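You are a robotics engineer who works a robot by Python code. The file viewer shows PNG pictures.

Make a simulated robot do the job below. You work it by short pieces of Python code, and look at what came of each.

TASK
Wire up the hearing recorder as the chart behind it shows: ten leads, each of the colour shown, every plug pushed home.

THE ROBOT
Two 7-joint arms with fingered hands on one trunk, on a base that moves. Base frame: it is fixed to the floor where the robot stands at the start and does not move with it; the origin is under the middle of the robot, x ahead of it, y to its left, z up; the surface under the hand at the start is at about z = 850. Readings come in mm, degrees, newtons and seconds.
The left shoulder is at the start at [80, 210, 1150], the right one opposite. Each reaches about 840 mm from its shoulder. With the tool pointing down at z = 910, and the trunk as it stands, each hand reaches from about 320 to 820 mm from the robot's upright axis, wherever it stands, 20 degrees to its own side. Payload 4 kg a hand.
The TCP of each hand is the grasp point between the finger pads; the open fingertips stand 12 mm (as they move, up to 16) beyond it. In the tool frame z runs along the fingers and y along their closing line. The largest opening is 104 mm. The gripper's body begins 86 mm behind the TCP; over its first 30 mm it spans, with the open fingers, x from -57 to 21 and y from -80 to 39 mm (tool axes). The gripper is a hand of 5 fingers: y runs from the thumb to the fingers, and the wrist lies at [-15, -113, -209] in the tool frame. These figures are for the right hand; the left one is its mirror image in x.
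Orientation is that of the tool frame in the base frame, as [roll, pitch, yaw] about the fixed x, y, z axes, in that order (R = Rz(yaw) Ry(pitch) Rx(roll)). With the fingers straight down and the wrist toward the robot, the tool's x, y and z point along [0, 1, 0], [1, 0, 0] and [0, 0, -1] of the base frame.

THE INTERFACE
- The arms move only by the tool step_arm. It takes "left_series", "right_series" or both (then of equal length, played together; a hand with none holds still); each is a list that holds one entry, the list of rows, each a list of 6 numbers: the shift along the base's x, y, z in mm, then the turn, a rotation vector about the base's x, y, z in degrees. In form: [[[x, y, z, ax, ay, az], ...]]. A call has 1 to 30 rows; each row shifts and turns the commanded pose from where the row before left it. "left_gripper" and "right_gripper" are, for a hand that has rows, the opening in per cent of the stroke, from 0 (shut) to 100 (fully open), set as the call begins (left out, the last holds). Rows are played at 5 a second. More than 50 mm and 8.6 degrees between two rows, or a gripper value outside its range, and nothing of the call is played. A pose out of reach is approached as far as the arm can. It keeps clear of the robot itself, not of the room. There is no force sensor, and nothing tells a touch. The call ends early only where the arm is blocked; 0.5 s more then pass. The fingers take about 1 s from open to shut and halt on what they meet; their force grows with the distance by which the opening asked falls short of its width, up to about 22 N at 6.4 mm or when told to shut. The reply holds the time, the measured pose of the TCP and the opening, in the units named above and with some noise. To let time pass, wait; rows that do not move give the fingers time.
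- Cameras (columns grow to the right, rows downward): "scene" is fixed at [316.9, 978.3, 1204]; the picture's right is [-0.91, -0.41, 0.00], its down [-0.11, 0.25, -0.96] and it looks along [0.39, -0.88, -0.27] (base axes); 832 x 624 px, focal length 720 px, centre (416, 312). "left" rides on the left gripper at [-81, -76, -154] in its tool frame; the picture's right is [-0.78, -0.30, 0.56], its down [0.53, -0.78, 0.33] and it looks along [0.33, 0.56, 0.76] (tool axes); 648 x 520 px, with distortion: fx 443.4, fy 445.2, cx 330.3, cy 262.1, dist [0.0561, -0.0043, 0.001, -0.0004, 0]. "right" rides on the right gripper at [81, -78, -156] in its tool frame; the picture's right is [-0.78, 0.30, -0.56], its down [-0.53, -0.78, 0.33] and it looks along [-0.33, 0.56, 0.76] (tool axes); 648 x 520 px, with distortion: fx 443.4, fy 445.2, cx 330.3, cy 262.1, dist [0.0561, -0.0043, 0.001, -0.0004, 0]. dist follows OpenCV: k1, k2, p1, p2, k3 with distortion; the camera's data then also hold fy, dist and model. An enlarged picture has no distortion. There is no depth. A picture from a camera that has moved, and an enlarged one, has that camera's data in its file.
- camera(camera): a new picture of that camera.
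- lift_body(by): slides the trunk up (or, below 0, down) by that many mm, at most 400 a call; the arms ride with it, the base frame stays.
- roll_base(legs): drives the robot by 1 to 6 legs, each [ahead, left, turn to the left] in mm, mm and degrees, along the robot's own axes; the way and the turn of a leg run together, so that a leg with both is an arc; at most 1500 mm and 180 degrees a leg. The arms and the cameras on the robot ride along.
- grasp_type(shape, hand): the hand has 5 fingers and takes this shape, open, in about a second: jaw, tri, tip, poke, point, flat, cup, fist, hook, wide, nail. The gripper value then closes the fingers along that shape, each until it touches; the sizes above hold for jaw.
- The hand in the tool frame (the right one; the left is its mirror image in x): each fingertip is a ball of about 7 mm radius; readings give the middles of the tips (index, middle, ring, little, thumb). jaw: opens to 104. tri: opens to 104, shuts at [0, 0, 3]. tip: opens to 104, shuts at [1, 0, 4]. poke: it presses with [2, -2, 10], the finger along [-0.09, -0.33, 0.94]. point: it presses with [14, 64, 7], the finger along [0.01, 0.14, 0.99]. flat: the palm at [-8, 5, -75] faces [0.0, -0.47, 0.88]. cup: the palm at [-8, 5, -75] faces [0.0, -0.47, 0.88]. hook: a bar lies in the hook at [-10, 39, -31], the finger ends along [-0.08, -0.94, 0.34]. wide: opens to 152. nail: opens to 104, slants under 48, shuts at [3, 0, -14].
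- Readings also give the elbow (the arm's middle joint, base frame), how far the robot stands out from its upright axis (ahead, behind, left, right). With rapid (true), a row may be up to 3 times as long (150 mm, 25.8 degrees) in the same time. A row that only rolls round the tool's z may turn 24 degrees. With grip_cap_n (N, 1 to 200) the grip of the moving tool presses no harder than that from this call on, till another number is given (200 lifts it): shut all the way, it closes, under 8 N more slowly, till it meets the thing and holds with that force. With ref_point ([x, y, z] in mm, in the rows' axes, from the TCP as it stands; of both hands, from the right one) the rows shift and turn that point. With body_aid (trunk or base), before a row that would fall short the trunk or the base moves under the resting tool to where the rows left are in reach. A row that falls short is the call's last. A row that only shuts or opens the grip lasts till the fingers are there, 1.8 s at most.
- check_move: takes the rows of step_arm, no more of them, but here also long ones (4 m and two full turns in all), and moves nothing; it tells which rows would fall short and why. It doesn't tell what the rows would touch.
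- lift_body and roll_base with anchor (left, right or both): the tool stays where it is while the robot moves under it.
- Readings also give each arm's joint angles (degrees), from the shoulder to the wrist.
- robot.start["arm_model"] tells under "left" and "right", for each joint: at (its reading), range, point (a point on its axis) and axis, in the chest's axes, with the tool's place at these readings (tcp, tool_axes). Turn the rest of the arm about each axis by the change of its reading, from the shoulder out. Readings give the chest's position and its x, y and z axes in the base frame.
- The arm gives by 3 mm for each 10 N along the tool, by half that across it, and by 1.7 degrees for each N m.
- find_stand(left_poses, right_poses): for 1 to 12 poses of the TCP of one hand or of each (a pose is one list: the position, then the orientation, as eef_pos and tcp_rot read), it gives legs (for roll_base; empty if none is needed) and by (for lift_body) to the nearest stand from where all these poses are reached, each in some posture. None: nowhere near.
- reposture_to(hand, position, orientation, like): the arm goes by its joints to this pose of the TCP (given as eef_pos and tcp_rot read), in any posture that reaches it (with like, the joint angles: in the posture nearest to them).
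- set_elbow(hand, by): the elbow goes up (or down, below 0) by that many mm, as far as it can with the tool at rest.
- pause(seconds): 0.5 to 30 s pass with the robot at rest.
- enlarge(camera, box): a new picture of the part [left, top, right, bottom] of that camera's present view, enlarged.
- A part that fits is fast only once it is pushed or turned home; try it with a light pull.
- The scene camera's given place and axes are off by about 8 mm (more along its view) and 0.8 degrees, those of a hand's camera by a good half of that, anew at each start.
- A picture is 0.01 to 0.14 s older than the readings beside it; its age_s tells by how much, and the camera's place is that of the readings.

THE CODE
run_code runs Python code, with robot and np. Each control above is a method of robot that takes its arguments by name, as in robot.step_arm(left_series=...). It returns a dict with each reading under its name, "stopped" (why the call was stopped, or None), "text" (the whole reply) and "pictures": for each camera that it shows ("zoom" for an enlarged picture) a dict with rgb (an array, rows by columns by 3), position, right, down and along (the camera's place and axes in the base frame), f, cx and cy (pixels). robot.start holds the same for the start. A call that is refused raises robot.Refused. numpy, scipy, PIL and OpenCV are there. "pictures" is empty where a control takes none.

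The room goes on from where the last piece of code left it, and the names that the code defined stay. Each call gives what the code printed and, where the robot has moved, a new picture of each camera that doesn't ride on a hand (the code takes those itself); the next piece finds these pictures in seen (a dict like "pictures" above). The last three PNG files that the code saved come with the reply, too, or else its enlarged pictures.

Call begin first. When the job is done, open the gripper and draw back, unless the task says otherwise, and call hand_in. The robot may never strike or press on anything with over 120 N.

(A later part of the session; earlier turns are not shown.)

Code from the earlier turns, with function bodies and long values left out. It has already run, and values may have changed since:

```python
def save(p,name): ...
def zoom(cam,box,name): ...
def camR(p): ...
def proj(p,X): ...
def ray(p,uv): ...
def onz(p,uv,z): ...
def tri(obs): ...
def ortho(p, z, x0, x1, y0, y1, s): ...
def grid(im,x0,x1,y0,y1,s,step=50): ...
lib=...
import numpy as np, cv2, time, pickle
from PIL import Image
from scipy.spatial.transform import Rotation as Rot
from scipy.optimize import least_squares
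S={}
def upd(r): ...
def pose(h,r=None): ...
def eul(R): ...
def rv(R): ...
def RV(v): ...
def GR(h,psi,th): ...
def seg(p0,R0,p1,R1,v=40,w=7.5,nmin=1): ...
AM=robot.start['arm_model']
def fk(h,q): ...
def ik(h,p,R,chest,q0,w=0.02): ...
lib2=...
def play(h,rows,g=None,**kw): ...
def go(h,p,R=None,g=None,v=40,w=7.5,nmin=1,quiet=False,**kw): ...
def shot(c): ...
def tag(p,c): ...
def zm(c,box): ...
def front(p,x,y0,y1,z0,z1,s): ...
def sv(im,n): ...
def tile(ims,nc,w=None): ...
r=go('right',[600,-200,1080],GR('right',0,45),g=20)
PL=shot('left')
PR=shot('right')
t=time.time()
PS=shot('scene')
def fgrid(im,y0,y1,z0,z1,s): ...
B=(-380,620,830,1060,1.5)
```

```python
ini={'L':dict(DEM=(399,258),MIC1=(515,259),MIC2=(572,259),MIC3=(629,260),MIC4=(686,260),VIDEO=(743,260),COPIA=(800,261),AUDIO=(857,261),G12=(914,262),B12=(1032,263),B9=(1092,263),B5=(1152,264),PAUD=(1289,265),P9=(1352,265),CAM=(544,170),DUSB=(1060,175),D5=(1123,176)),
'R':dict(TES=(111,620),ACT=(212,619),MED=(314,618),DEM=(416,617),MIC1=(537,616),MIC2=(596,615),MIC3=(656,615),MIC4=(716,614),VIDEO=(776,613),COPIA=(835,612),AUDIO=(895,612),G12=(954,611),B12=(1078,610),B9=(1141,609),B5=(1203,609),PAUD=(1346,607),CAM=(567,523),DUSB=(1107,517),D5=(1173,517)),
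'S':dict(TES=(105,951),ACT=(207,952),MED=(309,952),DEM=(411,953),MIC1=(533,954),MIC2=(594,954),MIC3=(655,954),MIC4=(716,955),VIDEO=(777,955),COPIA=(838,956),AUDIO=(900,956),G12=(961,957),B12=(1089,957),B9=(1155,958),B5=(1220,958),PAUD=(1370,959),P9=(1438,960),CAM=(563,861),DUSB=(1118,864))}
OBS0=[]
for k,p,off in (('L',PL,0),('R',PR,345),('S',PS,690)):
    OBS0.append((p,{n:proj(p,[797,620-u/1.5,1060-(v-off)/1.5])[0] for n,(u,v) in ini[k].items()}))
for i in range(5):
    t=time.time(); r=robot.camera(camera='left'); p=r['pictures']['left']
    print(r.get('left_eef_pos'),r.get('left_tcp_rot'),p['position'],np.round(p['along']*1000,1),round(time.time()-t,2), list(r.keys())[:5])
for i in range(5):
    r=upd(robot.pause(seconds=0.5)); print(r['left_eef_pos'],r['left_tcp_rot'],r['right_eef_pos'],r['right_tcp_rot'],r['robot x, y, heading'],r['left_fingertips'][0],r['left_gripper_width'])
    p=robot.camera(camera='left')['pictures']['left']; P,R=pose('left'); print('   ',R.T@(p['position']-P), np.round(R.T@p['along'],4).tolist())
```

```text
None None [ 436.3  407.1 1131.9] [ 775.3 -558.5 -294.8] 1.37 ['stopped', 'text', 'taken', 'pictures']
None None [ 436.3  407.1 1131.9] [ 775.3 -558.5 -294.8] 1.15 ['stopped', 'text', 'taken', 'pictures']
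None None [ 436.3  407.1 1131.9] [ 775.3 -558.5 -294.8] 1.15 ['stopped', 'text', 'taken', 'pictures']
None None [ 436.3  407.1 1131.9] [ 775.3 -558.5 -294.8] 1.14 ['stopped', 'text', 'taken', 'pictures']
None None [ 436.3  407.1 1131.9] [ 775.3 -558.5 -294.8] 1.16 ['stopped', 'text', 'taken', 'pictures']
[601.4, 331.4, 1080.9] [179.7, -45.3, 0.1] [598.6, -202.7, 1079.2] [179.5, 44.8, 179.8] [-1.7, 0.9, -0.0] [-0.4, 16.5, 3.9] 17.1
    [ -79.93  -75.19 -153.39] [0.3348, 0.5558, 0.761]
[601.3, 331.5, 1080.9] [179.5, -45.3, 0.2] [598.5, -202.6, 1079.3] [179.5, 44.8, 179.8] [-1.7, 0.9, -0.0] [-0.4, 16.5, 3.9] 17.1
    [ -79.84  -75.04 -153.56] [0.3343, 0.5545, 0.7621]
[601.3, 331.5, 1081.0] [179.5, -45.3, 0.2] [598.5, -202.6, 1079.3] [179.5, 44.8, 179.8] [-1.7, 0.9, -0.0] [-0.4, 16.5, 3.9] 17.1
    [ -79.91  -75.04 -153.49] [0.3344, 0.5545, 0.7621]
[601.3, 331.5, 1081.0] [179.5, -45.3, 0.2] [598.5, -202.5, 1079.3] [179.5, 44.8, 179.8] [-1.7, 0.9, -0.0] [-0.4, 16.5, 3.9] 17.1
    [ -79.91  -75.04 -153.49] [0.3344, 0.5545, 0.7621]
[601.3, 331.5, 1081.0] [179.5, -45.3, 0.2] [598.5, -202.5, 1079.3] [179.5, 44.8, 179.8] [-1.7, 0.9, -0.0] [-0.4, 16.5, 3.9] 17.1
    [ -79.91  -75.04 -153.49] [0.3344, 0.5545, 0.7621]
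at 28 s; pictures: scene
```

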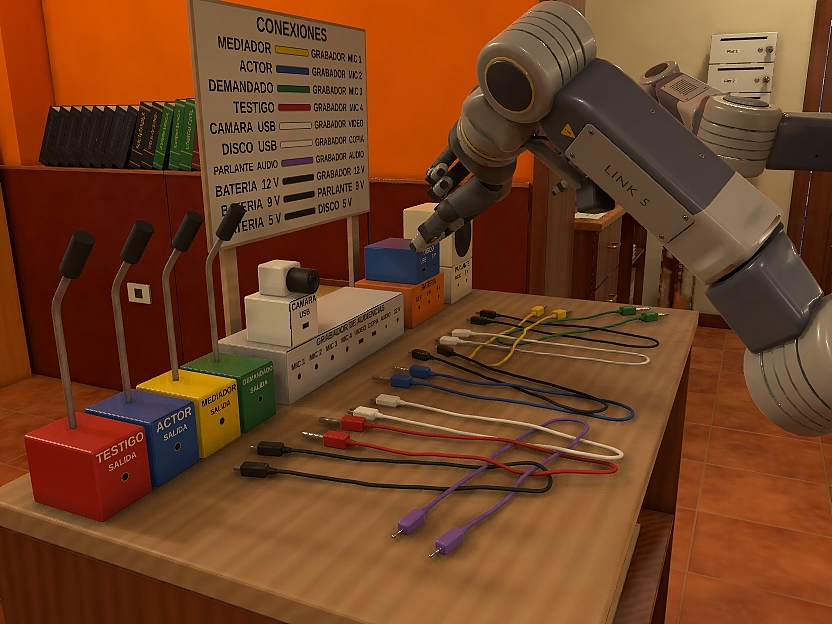

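```python
def ony(p,uv,y):
    o,d=ray(p,uv); return o+d*(y-o[1])/d[1]
print([ony(PS,uv,y) for uv,y in (((80,233),550),((142,222),482),((192,213),414),((237,205),346),((72,425),550))])
CAL=[]
def grab(h):
    upd(robot.pause(seconds=0.5))
    p=shot(h); P,R=pose(h); CAL.append(p)
    print('   ',R.T@(p['position']-P), np.round(R.T@p['along'],4).tolist(), S[h+'_elbow'])
    return p
ims=[]
for P,psi,th in [([600,330,1020],35,45),([560,420,1060],45,55),([560,250,1060],50,30),([560,220,1050],10,30),([540,300,1080],70,10),([560,380,1100],90,20)]:
    go('left',P,GR('left',psi,th)); ims.append(grab('left')['rgb'])
sv(tile(ims,3,520),'a.png')
```

```text
[array([ 814.44,  550.  , 1106.47]), array([ 813.12,  482.  , 1106.49]), array([ 814.04,  414.  , 1106.2 ]), array([ 811.27,  346.  , 1106.52]), array([855.63, 550.  , 925.57])]
left at [ 599.5  329.2 1018.2] err [-0.5 -0.8 -1.8] [-0.06  0.45  0.21] w 17.1 q [ 54.  57. -45.  98.  49. -76. -56.]
    [ -80.69  -76.04 -154.74] [0.3346, 0.5546, 0.7618] [214.3, 414.1, 974.1]
left at [ 559.8  422.2 1059.4] err [-0.2  2.2 -0.6] [-0.04 -0.04 -0.38] w 17.1 q [ 65.  55. -43. 105.  45. -74. -60.]
    [ -80.13  -76.57 -153.19] [0.3347, 0.5577, 0.7596] [165.3, 431.7, 968.5]
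left at [ 560.6  248.8 1065. ] err [ 0.6 -1.2  5. ] [0.17 0.2  0.15] w 17.1 q [ 40.  68. -42. 102.  44. -98. -21.]
    [ -83.34  -75.92 -152.39] [0.3369, 0.5568, 0.7593] [280.2, 390.1, 1023.5]
left at [ 558.4  219.1 1047.1] err [-1.6 -0.9 -2.9] [-0.29 -0.36  0.1 ] w 17.1 q [ 42.  65. -37.  92.  72. -94. -61.]
    [ -79.89  -77.35 -154.42] [0.3334, 0.5581, 0.7598] [270.3, 396.1, 1008.3]
left at [ 539.2  300.4 1080.6] err [-0.8  0.4  0.6] [-0.25  0.2  -0.08] w 17.1 q [  45.   74.  -37.   92.   54. -105.   -3.]
    [ -80.57  -75.93 -154.31] [0.3347, 0.5538, 0.7625] [268.5, 422.9, 1052.8]
left at [ 560.   381.8 1100.6] err [0.  1.8 0.6] [0.   0.38 0.04] w 17.1 q [  47.   80.  -43.   86.   40. -104.    4.]
    [ -81.01  -74.95 -153.2 ] [0.3348, 0.5563, 0.7605] [270.4, 437.6, 1087.4]
at 39 s; pictures: scene, a.png
```

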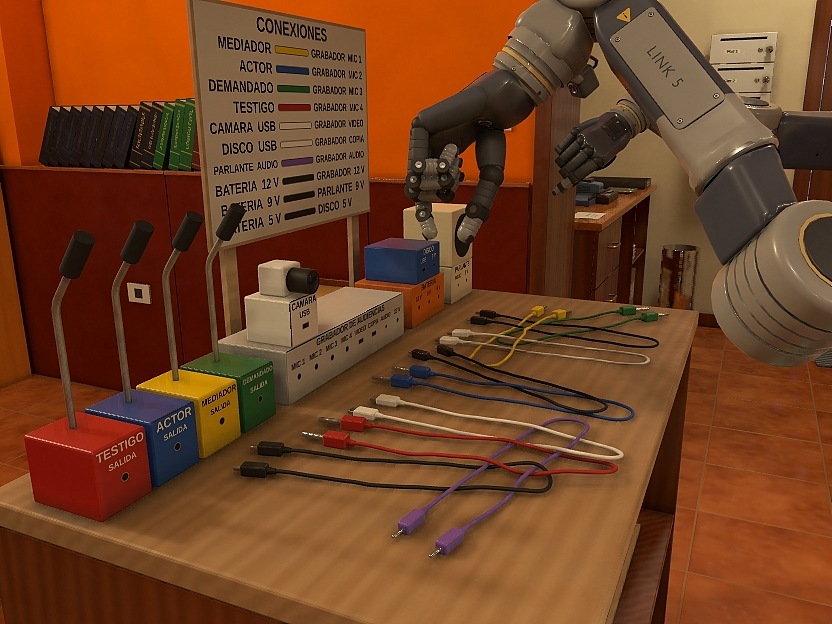

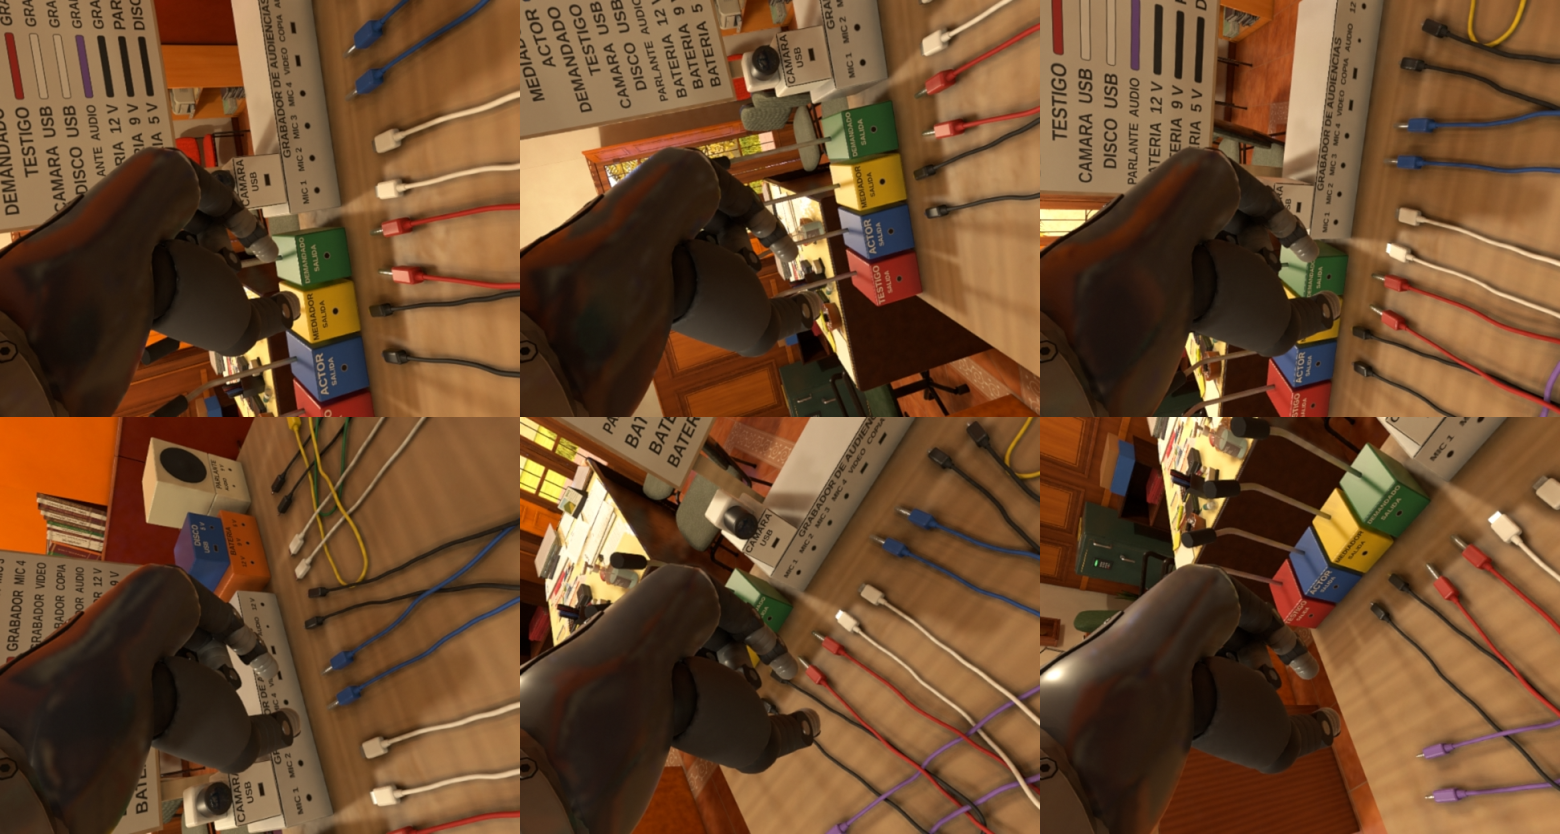

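```python
import itertools
ql=np.array([52.3,70.7,-34.9,73.9,86.7,-88.9,-96.3]); pl,Rl,ptl=fk('left',ql)
M=np.diag([1,-1,1.]); best=[]
for sg in itertools.product([1,-1],repeat=7):
    q=ql*np.array(sg); p,R,pt=fk('right',q)
    best.append((np.linalg.norm(p-M@pl)+np.linalg.norm(pt[3]-M@ptl[3])+np.linalg.norm(rv(R@(M@Rl@np.diag([-1,1,1.])).T)),sg))
best.sort(); print(best[:3])
print(S['right_joint angles'])
```

```text
[(np.float64(6.746761360921773), (1, 1, 1, 1, 1, 1, 1)), (np.float64(46.50397761037162), (1, 1, 1, 1, -1, -1, -1)), (np.float64(243.92907437409758), (1, 1, 1, 1, 1, 1, -1))]
[-28.2, 94.8, 77.0, 88.3, -36.4, -112.4, -147.7]
at 39 s; pictures: none, as the robot has not moved
```

```python
go('left',[520,380,1130],GR('left',50,35))
go('right',[540,-250,1170],GR('right',-30,45))
try:
    r=upd(robot.reposture_to(hand='right',position=[540,-300,1170],orientation=[float(x) for x in eul(GR('right',-30,45))],like=[52,70,-35,90,60,-89,-60]))
    print(r['text'])
except robot.Refused as e: print(e)
```

```text
left at [ 520.7  379.2 1130.3] err [ 0.7 -0.8  0.3] [ 0.05 -0.25  0.38] w 17.1 q [ 59.  76. -35.  99.  60. -98. -36.]
right at [ 539.2 -251.3 1169.6] err [-0.8 -1.3 -0.4] [-0.05 -0.09 -0.1 ] w 21.9 q [ -39.  104.   60.  103.  -55. -103. -128.]
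it found no way there; nothing moved
at 43 s; pictures: scene
```

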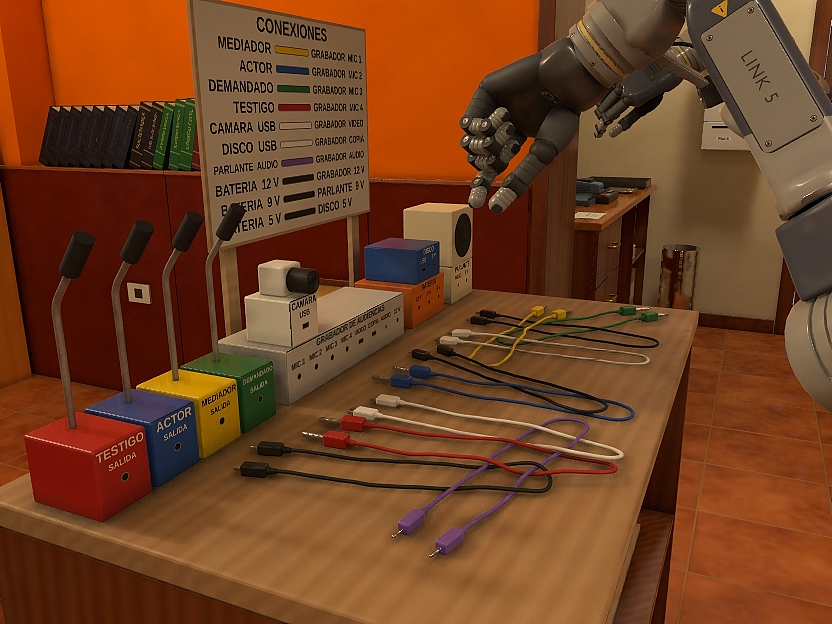

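```python
go('right',[560,-280,1200],GR('right',-30,80))
q,e=ik('right',np.array([560,-280,1200.]),GR('right',-30,80),np.array(S['chest position']),[52,60,-35,90,60,-60,-60]); print(q,e)
try:
    r=upd(robot.reposture_to(hand='right',position=[560,-280,1200],orientation=[float(x) for x in eul(GR('right',-30,80))],like=[float(x) for x in q]))
    print(r['text'])
except robot.Refused as e: print(e)
```

```text
right at [ 561.3 -280.  1202.1] err [1.3 0.  2.1] [-0.07  0.16 -0.39] w 21.9 q [ -42.   92.   65.  118.  -23.  -90. -153.]
[ 53.09  65.7  -42.31 117.99  38.48 -71.12 -56.92] 0.0069935308159499564
t: 50.5
left_eef_pos: [521.2, 378.0, 1130.6]
left_tcp_rot: [179.7, -35.2, 50.5]
left_gripper_width: 17.1
left_shape: tip
left_fingertips: [[-0.4, 16.5, 3.9], [8.5, -4.3, -47.2], [25.6, -6.8, -54.7], [36.1, -8.0, -61.8], [-0.3, -17.7, 2.5]]
left_joint angles: [59.0, 77.5, -35.8, 98.2, 60.9, -97.4, -35.0]
left_elbow: [221.3, 465.3, 1064.0]
right_eef_pos: [560.5, -279.2, 1199.7]
right_tcp_rot: [-179.2, 79.8, 150.5]
right_gripper_width: 21.9
right_shape: tip
right_fingertips: [[0.1, 17.7, 3.7], [-8.8, -2.9, -47.5], [-25.2, -6.8, -55.9], [-37.0, -7.5, -61.8], [0.2, -18.0, 3.1]]
right_joint angles: [74.8, 98.6, -68.3, 117.9, 45.5, -45.6, -23.7]
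right_elbow: [136.4, -501.6, 1182.6]
trunk travel left (down, up): [-525.0, 315.0]
robot x, y, heading: [-1.7, 0.9, -0.0]
stands out: [581.0, 270.0, 536.0, 568.0]
chest position: [2.2, -0.3, 1145.7]
chest axes: [[1.0, 0.0, -0.0022], [0.0, 1.0, -0.0001], [0.0022, 0.0001, 1.0]]
at 50 s; pictures: scene
```

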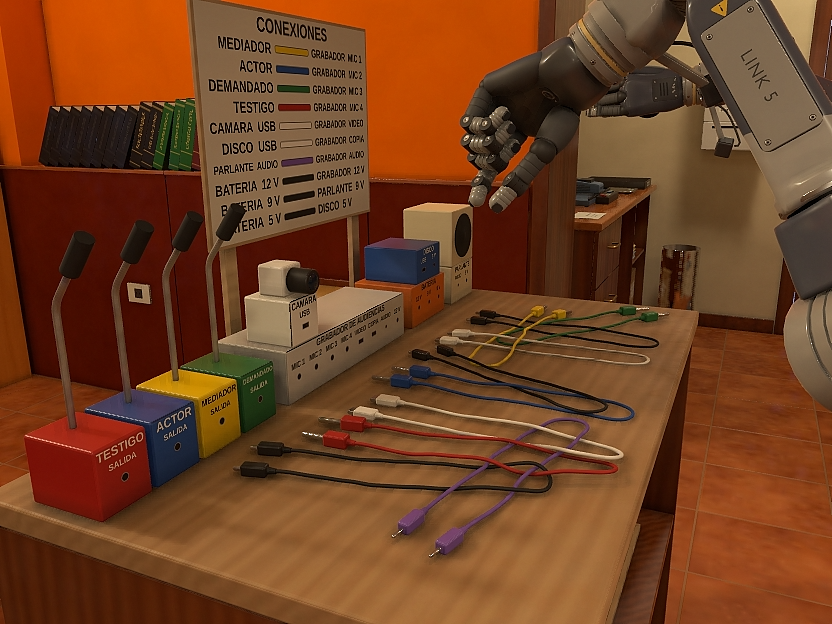

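```python
ims=[]
for P,psi,th in [([560,-230,1080],-45,50),([600,-150,1020],-30,45),([560,-50,1060],-50,30),([580,-20,1040],-20,45),([580,0,1060],10,30),([540,-150,1080],-75,15)]:
    go('right',P,GR('right',psi,th)); ims.append(grab('right')['rgb'])
sv(tile(ims,3,520),'a.png')
```

```text
right at [ 559.2 -229.6 1080.1] err [-0.8  0.4  0.1] [-0.12 -0.03  0.22] w 21.9 q [ 56.  96. -75. 112.  50. -70.  -0.]
    [  77.59  -79.27 -154.35] [-0.3338, 0.5569, 0.7606] [231.7, -466.4, 1175.3]
right at [ 600.1 -151.9 1018.9] err [ 0.1 -1.9 -1.1] [0.22 0.1  0.04] w 21.9 q [ 46.  88. -82. 103.  52. -56. -10.]
    [  79.43  -77.67 -156.09] [-0.3366, 0.5567, 0.7595] [273.0, -438.6, 1138.0]
right at [ 559.7  -52.4 1060.6] err [-0.3 -2.4  0.6] [-0.42 -0.13  0.3 ] w 21.9 q [ 22.  98. -75.  94.  57. -84.  20.]
    [  79.98  -77.82 -157.66] [-0.3341, 0.5554, 0.7615] [347.5, -338.4, 1180.5]
right at [ 580.8  -15.6 1041.6] err [0.8 4.4 1.6] [ 0.54  0.23 -0.18] w 21.9 q [ 28.  94. -81.  99.  52. -60.  -4.]
    [  79.9   -80.07 -155.6 ] [-0.3328, 0.5555, 0.7622] [336.1, -367.3, 1160.9]
right at [ 578.8   -1.1 1059.6] err [-1.2 -1.1 -0.4] [ 0.  -0.   0.2] w 21.9 q [ 26.  90. -69.  77.  98. -66. -61.]
    [  81.39  -78.72 -155.19] [-0.3337, 0.555, 0.7619] [344.0, -358.4, 1143.7]
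right at [ 543.5 -150.5 1080. ] err [ 3.5 -0.5  0. ] [ 0.05  0.21 -0.25] w 21.9 q [ 38. 103. -73.  96.  70. -86.  38.]
    [  79.71  -78.46 -157.74] [-0.333, 0.5578, 0.7603] [298.7, -405.2, 1216.4]
at 64 s; pictures: scene, a.png
```

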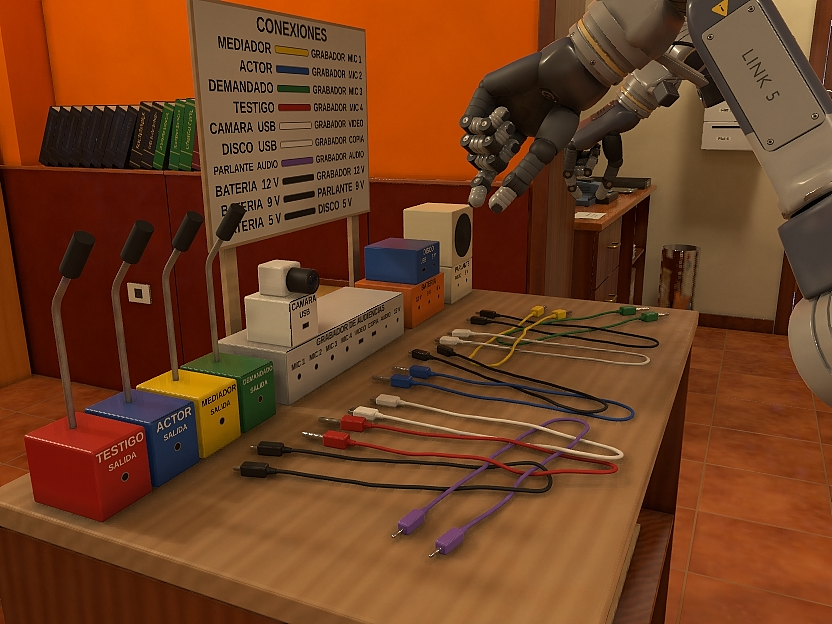

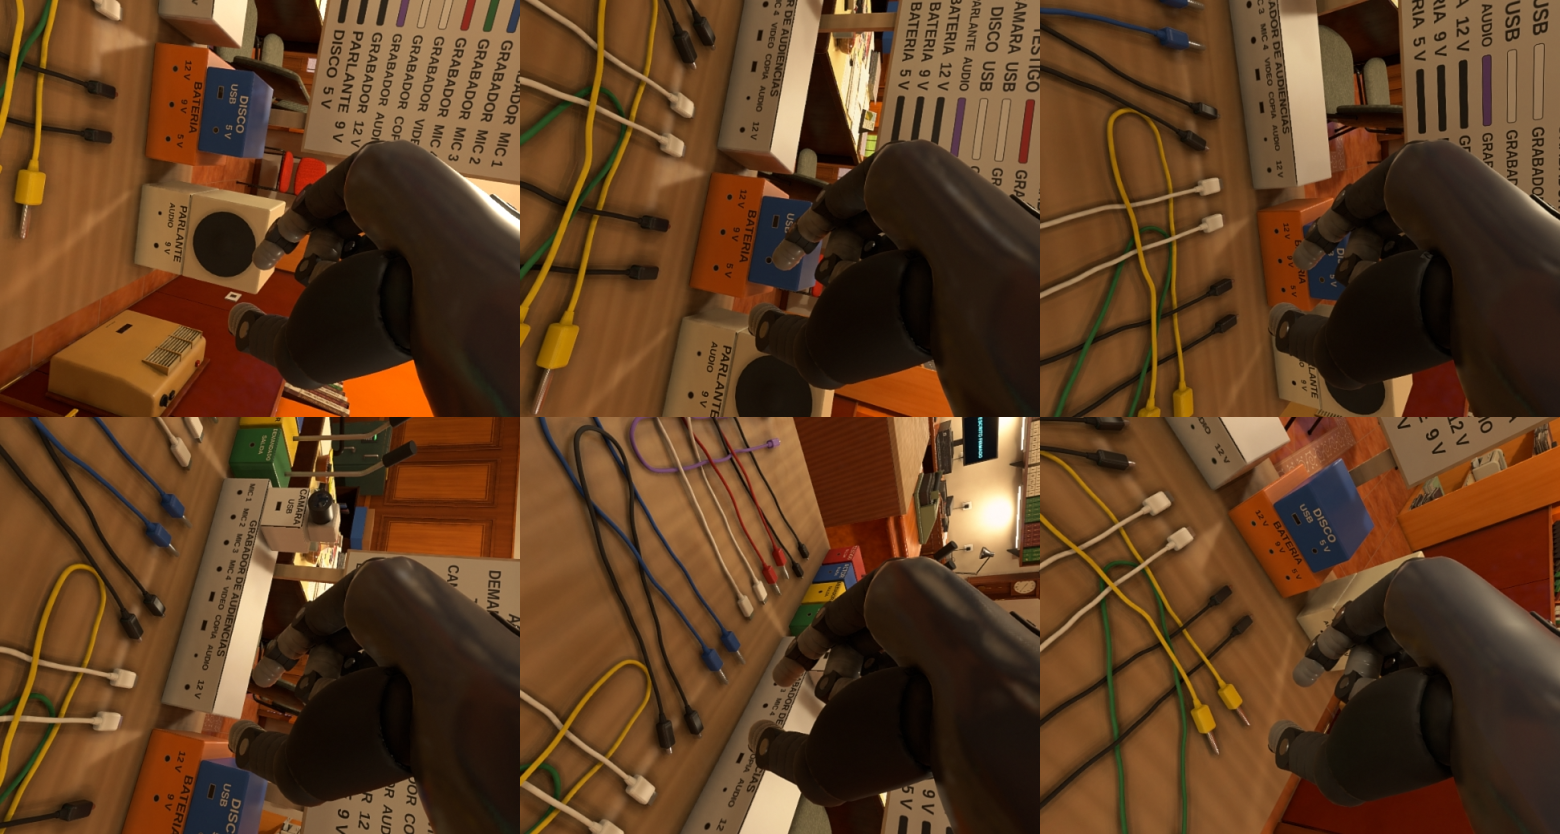

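```python
lib3 = r'''
from scipy import ndimage as ndi
NAMES=['TES','ACT','MED','DEM','MIC1','MIC2','MIC3','MIC4','VIDEO','COPIA','AUDIO','G12','B12','B9','B5','PAUD','P9','CAM','DUSB','D5']
def corr(p,c=None):
    # corrected camera
    if p.get('corr'): return p
    c=CC[p['cam']] if c is None else c
    R=camR(p); q=dict(p); R2=R@RV(c[3:6]); q['position']=np.asarray(p['position'])+R@c[:3]
    q['right'],q['down'],q['along']=R2.T; q['corr']=True
    return q
def detect(p,X,name,rad=11,s=5,maxoff=8):
    im=front(p,X[0],X[1]-rad,X[1]+rad,X[2]-rad,X[2]+rad,s)
    uv=proj(p,X)[0]; H,W=p['rgb'].shape[:2]
    if not(8<uv[0]<W-8 and 8<uv[1]<H-8): return None,im
    g=im.astype(float).max(2); g=ndi.gaussian_filter(g,0.8)
    bg=np.median(g); lo=np.percentile(g,0.7)
    if bg<25 or lo>0.72*bg: return None,im
    m=g<(bg+lo)/2
    lab,n=ndi.label(m); best=None
    A={'AUDIO':14,'PAUD':14}.get(name,70 if name in('VIDEO','COPIA','CAM','DUSB') else 36)
    for i in range(1,n+1):
        mm=lab==i; a=mm.sum()/s/s
        if a<0.45*A or a>2.0*A: continue
        if mm[0].any() or mm[-1].any() or mm[:,0].any() or mm[:,-1].any(): continue
        w=ndi.binary_dilation(mm,iterations=3)*np.clip(((bg+lo)/2-g)/(0.4*(bg-lo))+0.5,0,1)
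        v,u=ndi.center_of_mass(w); Y=np.array([X[0],X[1]+rad-u/s,X[2]+rad-v/s]); d=np.linalg.norm(Y-X)
        if d<maxoff and (best is None or d<best[0]): best=(d,Y,u,v)
    if best is None: return None,im
    im=im.copy(); cv2.drawMarker(im,(int(round(best[2])),int(round(best[3]))),(0,255,0),cv2.MARKER_CROSS,6,1)
    return proj(p,best[1])[0],im
def BA(OBS,sp=1.0,sr=0.15,fixpose=False):
    cams=['left','right','scene']; n=len(OBS)
    x0=np.r_[np.concatenate([CC[c] for c in cams]),np.concatenate([SK[k] for k in NAMES]),np.zeros(0 if fixpose else 6*n)]
    def f(x,full=False):
        res=[]; per=[]
        P=x[18:78].reshape(20,3)
        for i,(p,o) in enumerate(OBS):
            c=x[6*cams.index(p['cam']):][:6].copy()
            if not fixpose and p['cam']!='scene':
                d=x[78+6*i:84+6*i]; c+=d; res.append(np.r_[d[:3]/sp,d[3:]/sr])
            q=corr(p,c); idx=[NAMES.index(k) for k in o]
            e=(proj(q,P[idx])-np.array(list(o.values())))
            sg=max(0.3,0.3*p['f']/1200)
            per.append(e); res.append(e.ravel()/sg)
        res.append(x[:18]/np.array([4,4,4,.5,.5,.5]*2+[8,8,12,.8,.8,.8]))
        if full: return per
        return np.concatenate(res)
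    s=least_squares(f,x0,loss='soft_l1',f_scale=2,max_nfev=25)
    x=s.x
    for i,c in enumerate(cams): CC[c]=x[6*i:6*i+6]
    for i,k in enumerate(NAMES): SK[k]=x[18+3*i:21+3*i]
    return x,f(x,True)
'''
open('lib3.py','w').write(lib3); exec(lib3)
CC={c:np.zeros(6) for c in ('left','right','scene')}
SK={k:tri([(p,o[k]) for p,o in OBS0 if k in o])[0] for k in NAMES}
x,per=BA(OBS0,fixpose=True)
print(CC); 
for k in NAMES: print(k,SK[k])
print([np.abs(e).max() for e in per])
OBS=[];rowsim=[]
for p in [PL,PR,PS]+CAL:
    q=corr(p); o={}; ims=[]
    for k in NAMES:
        uv,im=detect(q,SK[k],k); ims.append(cv2.resize(im,(66,66)))
        if uv is not None: o[k]=uv
    OBS.append((p,o)); rowsim.append(np.hstack(ims))
sv(np.vstack(rowsim),'a.png')
```

```text
{'left': array([-1.9 , -2.05, -3.63,  0.49,  0.01, -0.91]), 'right': array([-0.29, -3.37,  2.62, -0.19,  0.19,  0.27]), 'scene': array([ 4.04, -3.04,  5.49, -0.35, -0.7 , -0.87])}
TES [800.22 549.21 879.72]
ACT [800.16 482.38 879.88]
MED [800.26 414.96 880.19]
DEM [800.71 347.74 879.94]
MIC1 [801.03 267.92 879.85]
MIC2 [800.96 228.65 880.3 ]
MIC3 [801.16 189.08 880.05]
MIC4 [801.51 149.46 880.03]
VIDEO [801.86 109.71 880.17]
COPIA [801.93  70.37 880.07]
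AUDIO [802.22  30.24 880.01]
G12 [802.39  -9.2  879.89]
B12 [803.07 -92.35 879.65]
B9 [ 803.43 -134.74  879.67]
B5 [ 803.47 -176.69  879.44]
PAUD [ 804.22 -273.54  879.4 ]
P9 [ 730.42 -170.29  927.73]
CAM [801.6  248.79 941.55]
DUSB [ 804.38 -111.56  941.26]
D5 [ 804.32 -156.37  940.94]
[np.float64(2.591910491131216), np.float64(0.3264227167054514), np.float64(10.222743347410699)]
at 64 s; pictures: a.png
```

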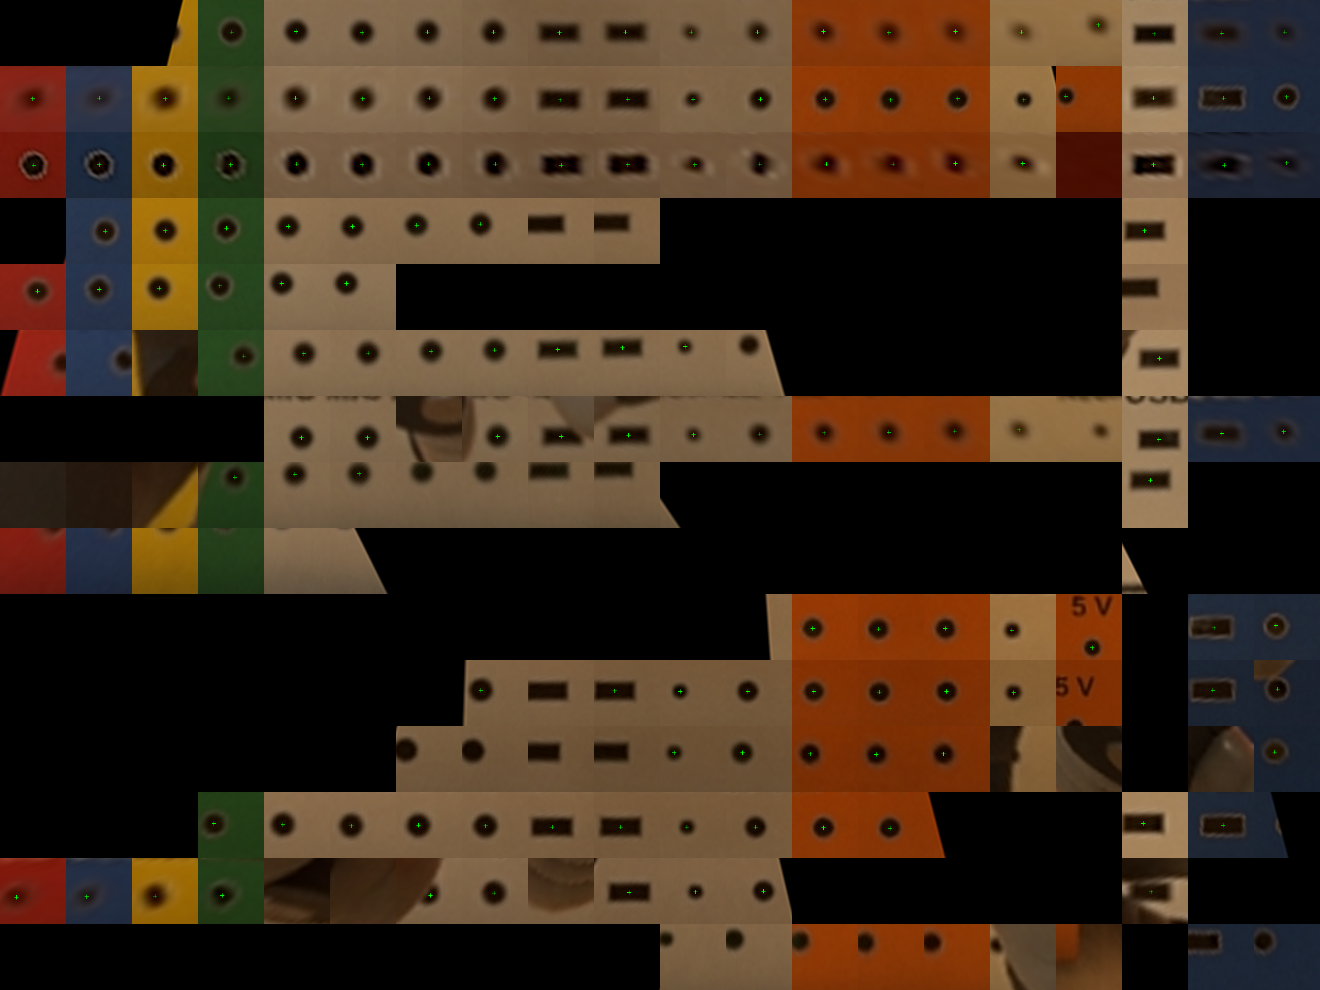

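```python
for p,o in OBS: o.pop('P9',None)
SK['P9']=SK['PAUD']+[0,-46,0]
for it in range(3):
    O=[(p,o) for p,o in OBS if len(o)>1]
    x,per=BA(O,fixpose=False)
    if it==0: SK['P9']=SK['PAUD']+[0,-46,0]
    print(CC)
    OBS=[];rowsim=[]
    for p in [PL,PR,PS]+CAL:
        q=corr(p); o={}; ims=[]
        for k in NAMES:
            uv,im=detect(q,SK[k],k,maxoff=6 if it==0 else 4); ims.append(cv2.resize(im,(66,66)))
            if uv is not None: o[k]=uv
        OBS.append((p,o)); rowsim.append(np.hstack(ims))
O=[(p,o) for p,o in OBS if len(o)>1]
x,per=BA(O,fixpose=False)
print(x[78:].reshape(-1,6))
print([round(float(np.sqrt((e**2).mean())),2) for e in per])
for k in NAMES: print(k,SK[k])
sv(np.vstack(rowsim),'a.png')
```

```text
{'left': array([ -2.14,  -0.92, -13.11,  -0.01,  -0.38,  -0.36]), 'right': array([ 0.44, -1.43,  8.25, -0.11,  0.49,  0.17]), 'scene': array([ -0.19,   3.25, -10.44,   0.  ,  -0.77,  -0.1 ])}
{'left': array([ -1.91,  -0.57, -13.47,  -0.05,  -0.41,  -0.38]), 'right': array([ 0.33, -1.6 ,  8.39, -0.12,  0.53,  0.15]), 'scene': array([ -0.22,   3.4 , -11.45,   0.01,  -0.78,  -0.1 ])}
{'left': array([ -1.98,  -0.46, -13.48,  -0.04,  -0.4 ,  -0.39]), 'right': array([ 0.25, -1.49,  8.28, -0.1 ,  0.54,  0.14]), 'scene': array([ -0.11,   3.37, -11.45,   0.01,  -0.79,  -0.11])}
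[[ 0.49  0.53 -0.11  0.02  0.02 -0.01]
 [-0.11  0.3   0.02  0.06 -0.01  0.01]
 [-5.26 -2.42  3.04 -3.19 -2.31 -3.74]
 [-0.1  -0.32  0.78  0.08 -0.04 -0.07]
 [ 0.19 -0.03 -0.01  0.01  0.03  0.02]
 [-0.19  0.27 -0.75 -0.05 -0.02  0.03]
 [-0.48 -0.64  0.46 -0.02 -0.04  0.04]
 [-0.21 -0.21 -0.28  0.03 -0.04 -0.04]
 [ 0.18  0.35 -0.53 -0.08  0.05 -0.01]
 [ 0.19 -0.45 -0.57  0.05  0.02  0.03]
 [-0.19  0.42 -0.7   0.02 -0.04  0.  ]
 [-0.31 -0.05  0.54 -0.01 -0.06  0.02]
 [ 0.09 -0.57  0.43  0.04  0.01 -0.05]
 [ 0.54  0.07  0.27 -0.07  0.13  0.01]
 [-0.18  0.18  0.34 -0.09  0.    0.  ]]
[0.05, 0.04, 0.04, 0.04, 0.03, 0.04, 0.07, 0.04, 0.05, 0.16, 0.07, 0.04, 0.05, 0.05, 0.06]
TES [807.23 560.22 880.87]
ACT [807.35 492.24 881.02]
MED [807.43 424.21 881.13]
DEM [807.52 356.1  881.28]
MIC1 [807.76 274.96 881.27]
MIC2 [807.78 234.85 881.34]
MIC3 [807.87 194.71 881.36]
MIC4 [807.93 154.59 881.43]
VIDEO [808.06 114.44 881.44]
COPIA [808.08  74.28 881.53]
AUDIO [808.01  34.16 881.66]
G12 [808.11  -6.01 881.67]
B12 [808.11 -89.34 881.88]
B9 [ 808.12 -131.49  881.99]
B5 [ 808.22 -173.65  882.01]
PAUD [ 808.24 -270.05  882.24]
P9 [ 808.33 -314.21  882.27]
CAM [807.92 255.04 943.41]
DUSB [ 808.63 -109.67  943.91]
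D5 [ 808.28 -153.5   944.26]
at 64 s; pictures: a.png
```

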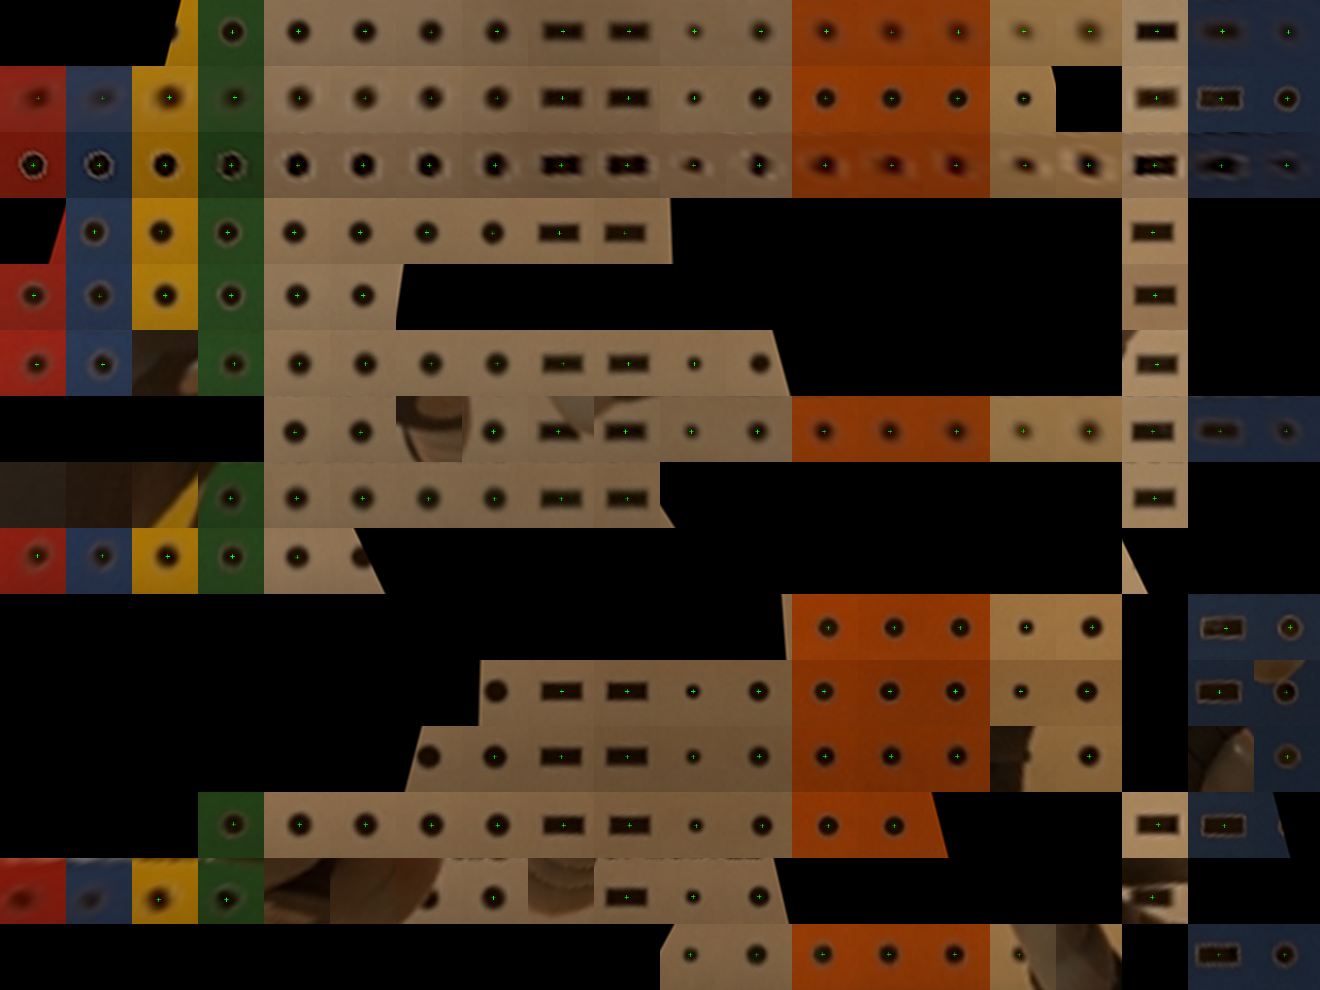

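```python
pickle.dump((CC,SK,OBS),open('cal.pkl','wb'))
x2,per2=None,None
CC0={k:v.copy() for k,v in CC.items()}; SK0={k:v.copy() for k,v in SK.items()}
x2,per2=BA(O,fixpose=True); print([round(float(np.sqrt((e**2).mean())),2) for e in per2]); print(CC, SK['MIC1'],SK['G12'])
CC.update(CC0); SK.update(SK0)
lib4=r'''
def zat(c,X,half,ref=None):
    # enlarged picture around the point X, half = half width in mm
    if ref is None: ref=LAST[c]
    q=corr(ref); uv=proj(q,X)[0]; d=(np.asarray(X)-q['position'])@np.asarray(q['along'])
    H,W=ref['rgb'].shape[:2]; hw=max(half*q['f']/d,W/12.); hh=hw*H/W
    u=np.clip(uv[0],hw,W-hw); v=np.clip(uv[1],hh,H-hh)
    return corr(zm(c,[u-hw,v-hh,u+hw,v+hh]))
LAST={}
_shot=shot
def shot(c):
    r=robot.camera(camera=c); p=r['pictures'][c]; tag(p,c); LAST[c]=p; return p
def zm(c,box):
    r=robot.enlarge(camera=c,box=[int(round(b)) for b in box]); p=r['pictures']['zoom']; tag(p,c); return p
'''
open('lib4.py','w').write(lib4); exec(lib4)
shot('right'); shot('scene'); shot('left')
z1=zat('right',[720,-30,857],50); z2=zat('right',[720,-150,857],50); z3=zat('right',[620,-235,857],50); z4=zat('right',[730,50,857],50)
sv(tile([z['rgb'] for z in (z1,z2,z3,z4)],2),'a.png')
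z5=zat('scene',[720,350,857],70); z6=zat('scene',[530,490,857],60); z7=zat('scene',[715,265,857],60); z8=zat('scene',[750,435,857],60)
sv(tile([z['rgb'] for z in (z5,z6,z7,z8)],2),'b.png')
```

```text
[0.41, 0.19, 0.13, 0.68, 0.38, 0.36, 0.51, 0.68, 0.6, 0.71, 0.49, 0.42, 0.49, 1.08, 0.41]
{'left': array([ -3.74,  -3.04, -14.78,  -0.25,  -0.41,  -0.19]), 'right': array([ 0.8 , -0.89,  7.92, -0.09,  0.61,  0.14]), 'scene': array([  4.26,   1.77, -16.78,  -0.01,  -0.98,   0.18])} [808.35 274.48 882.61] [807.94  -6.39 883.15]
at 64 s; pictures: a.png, b.png
```

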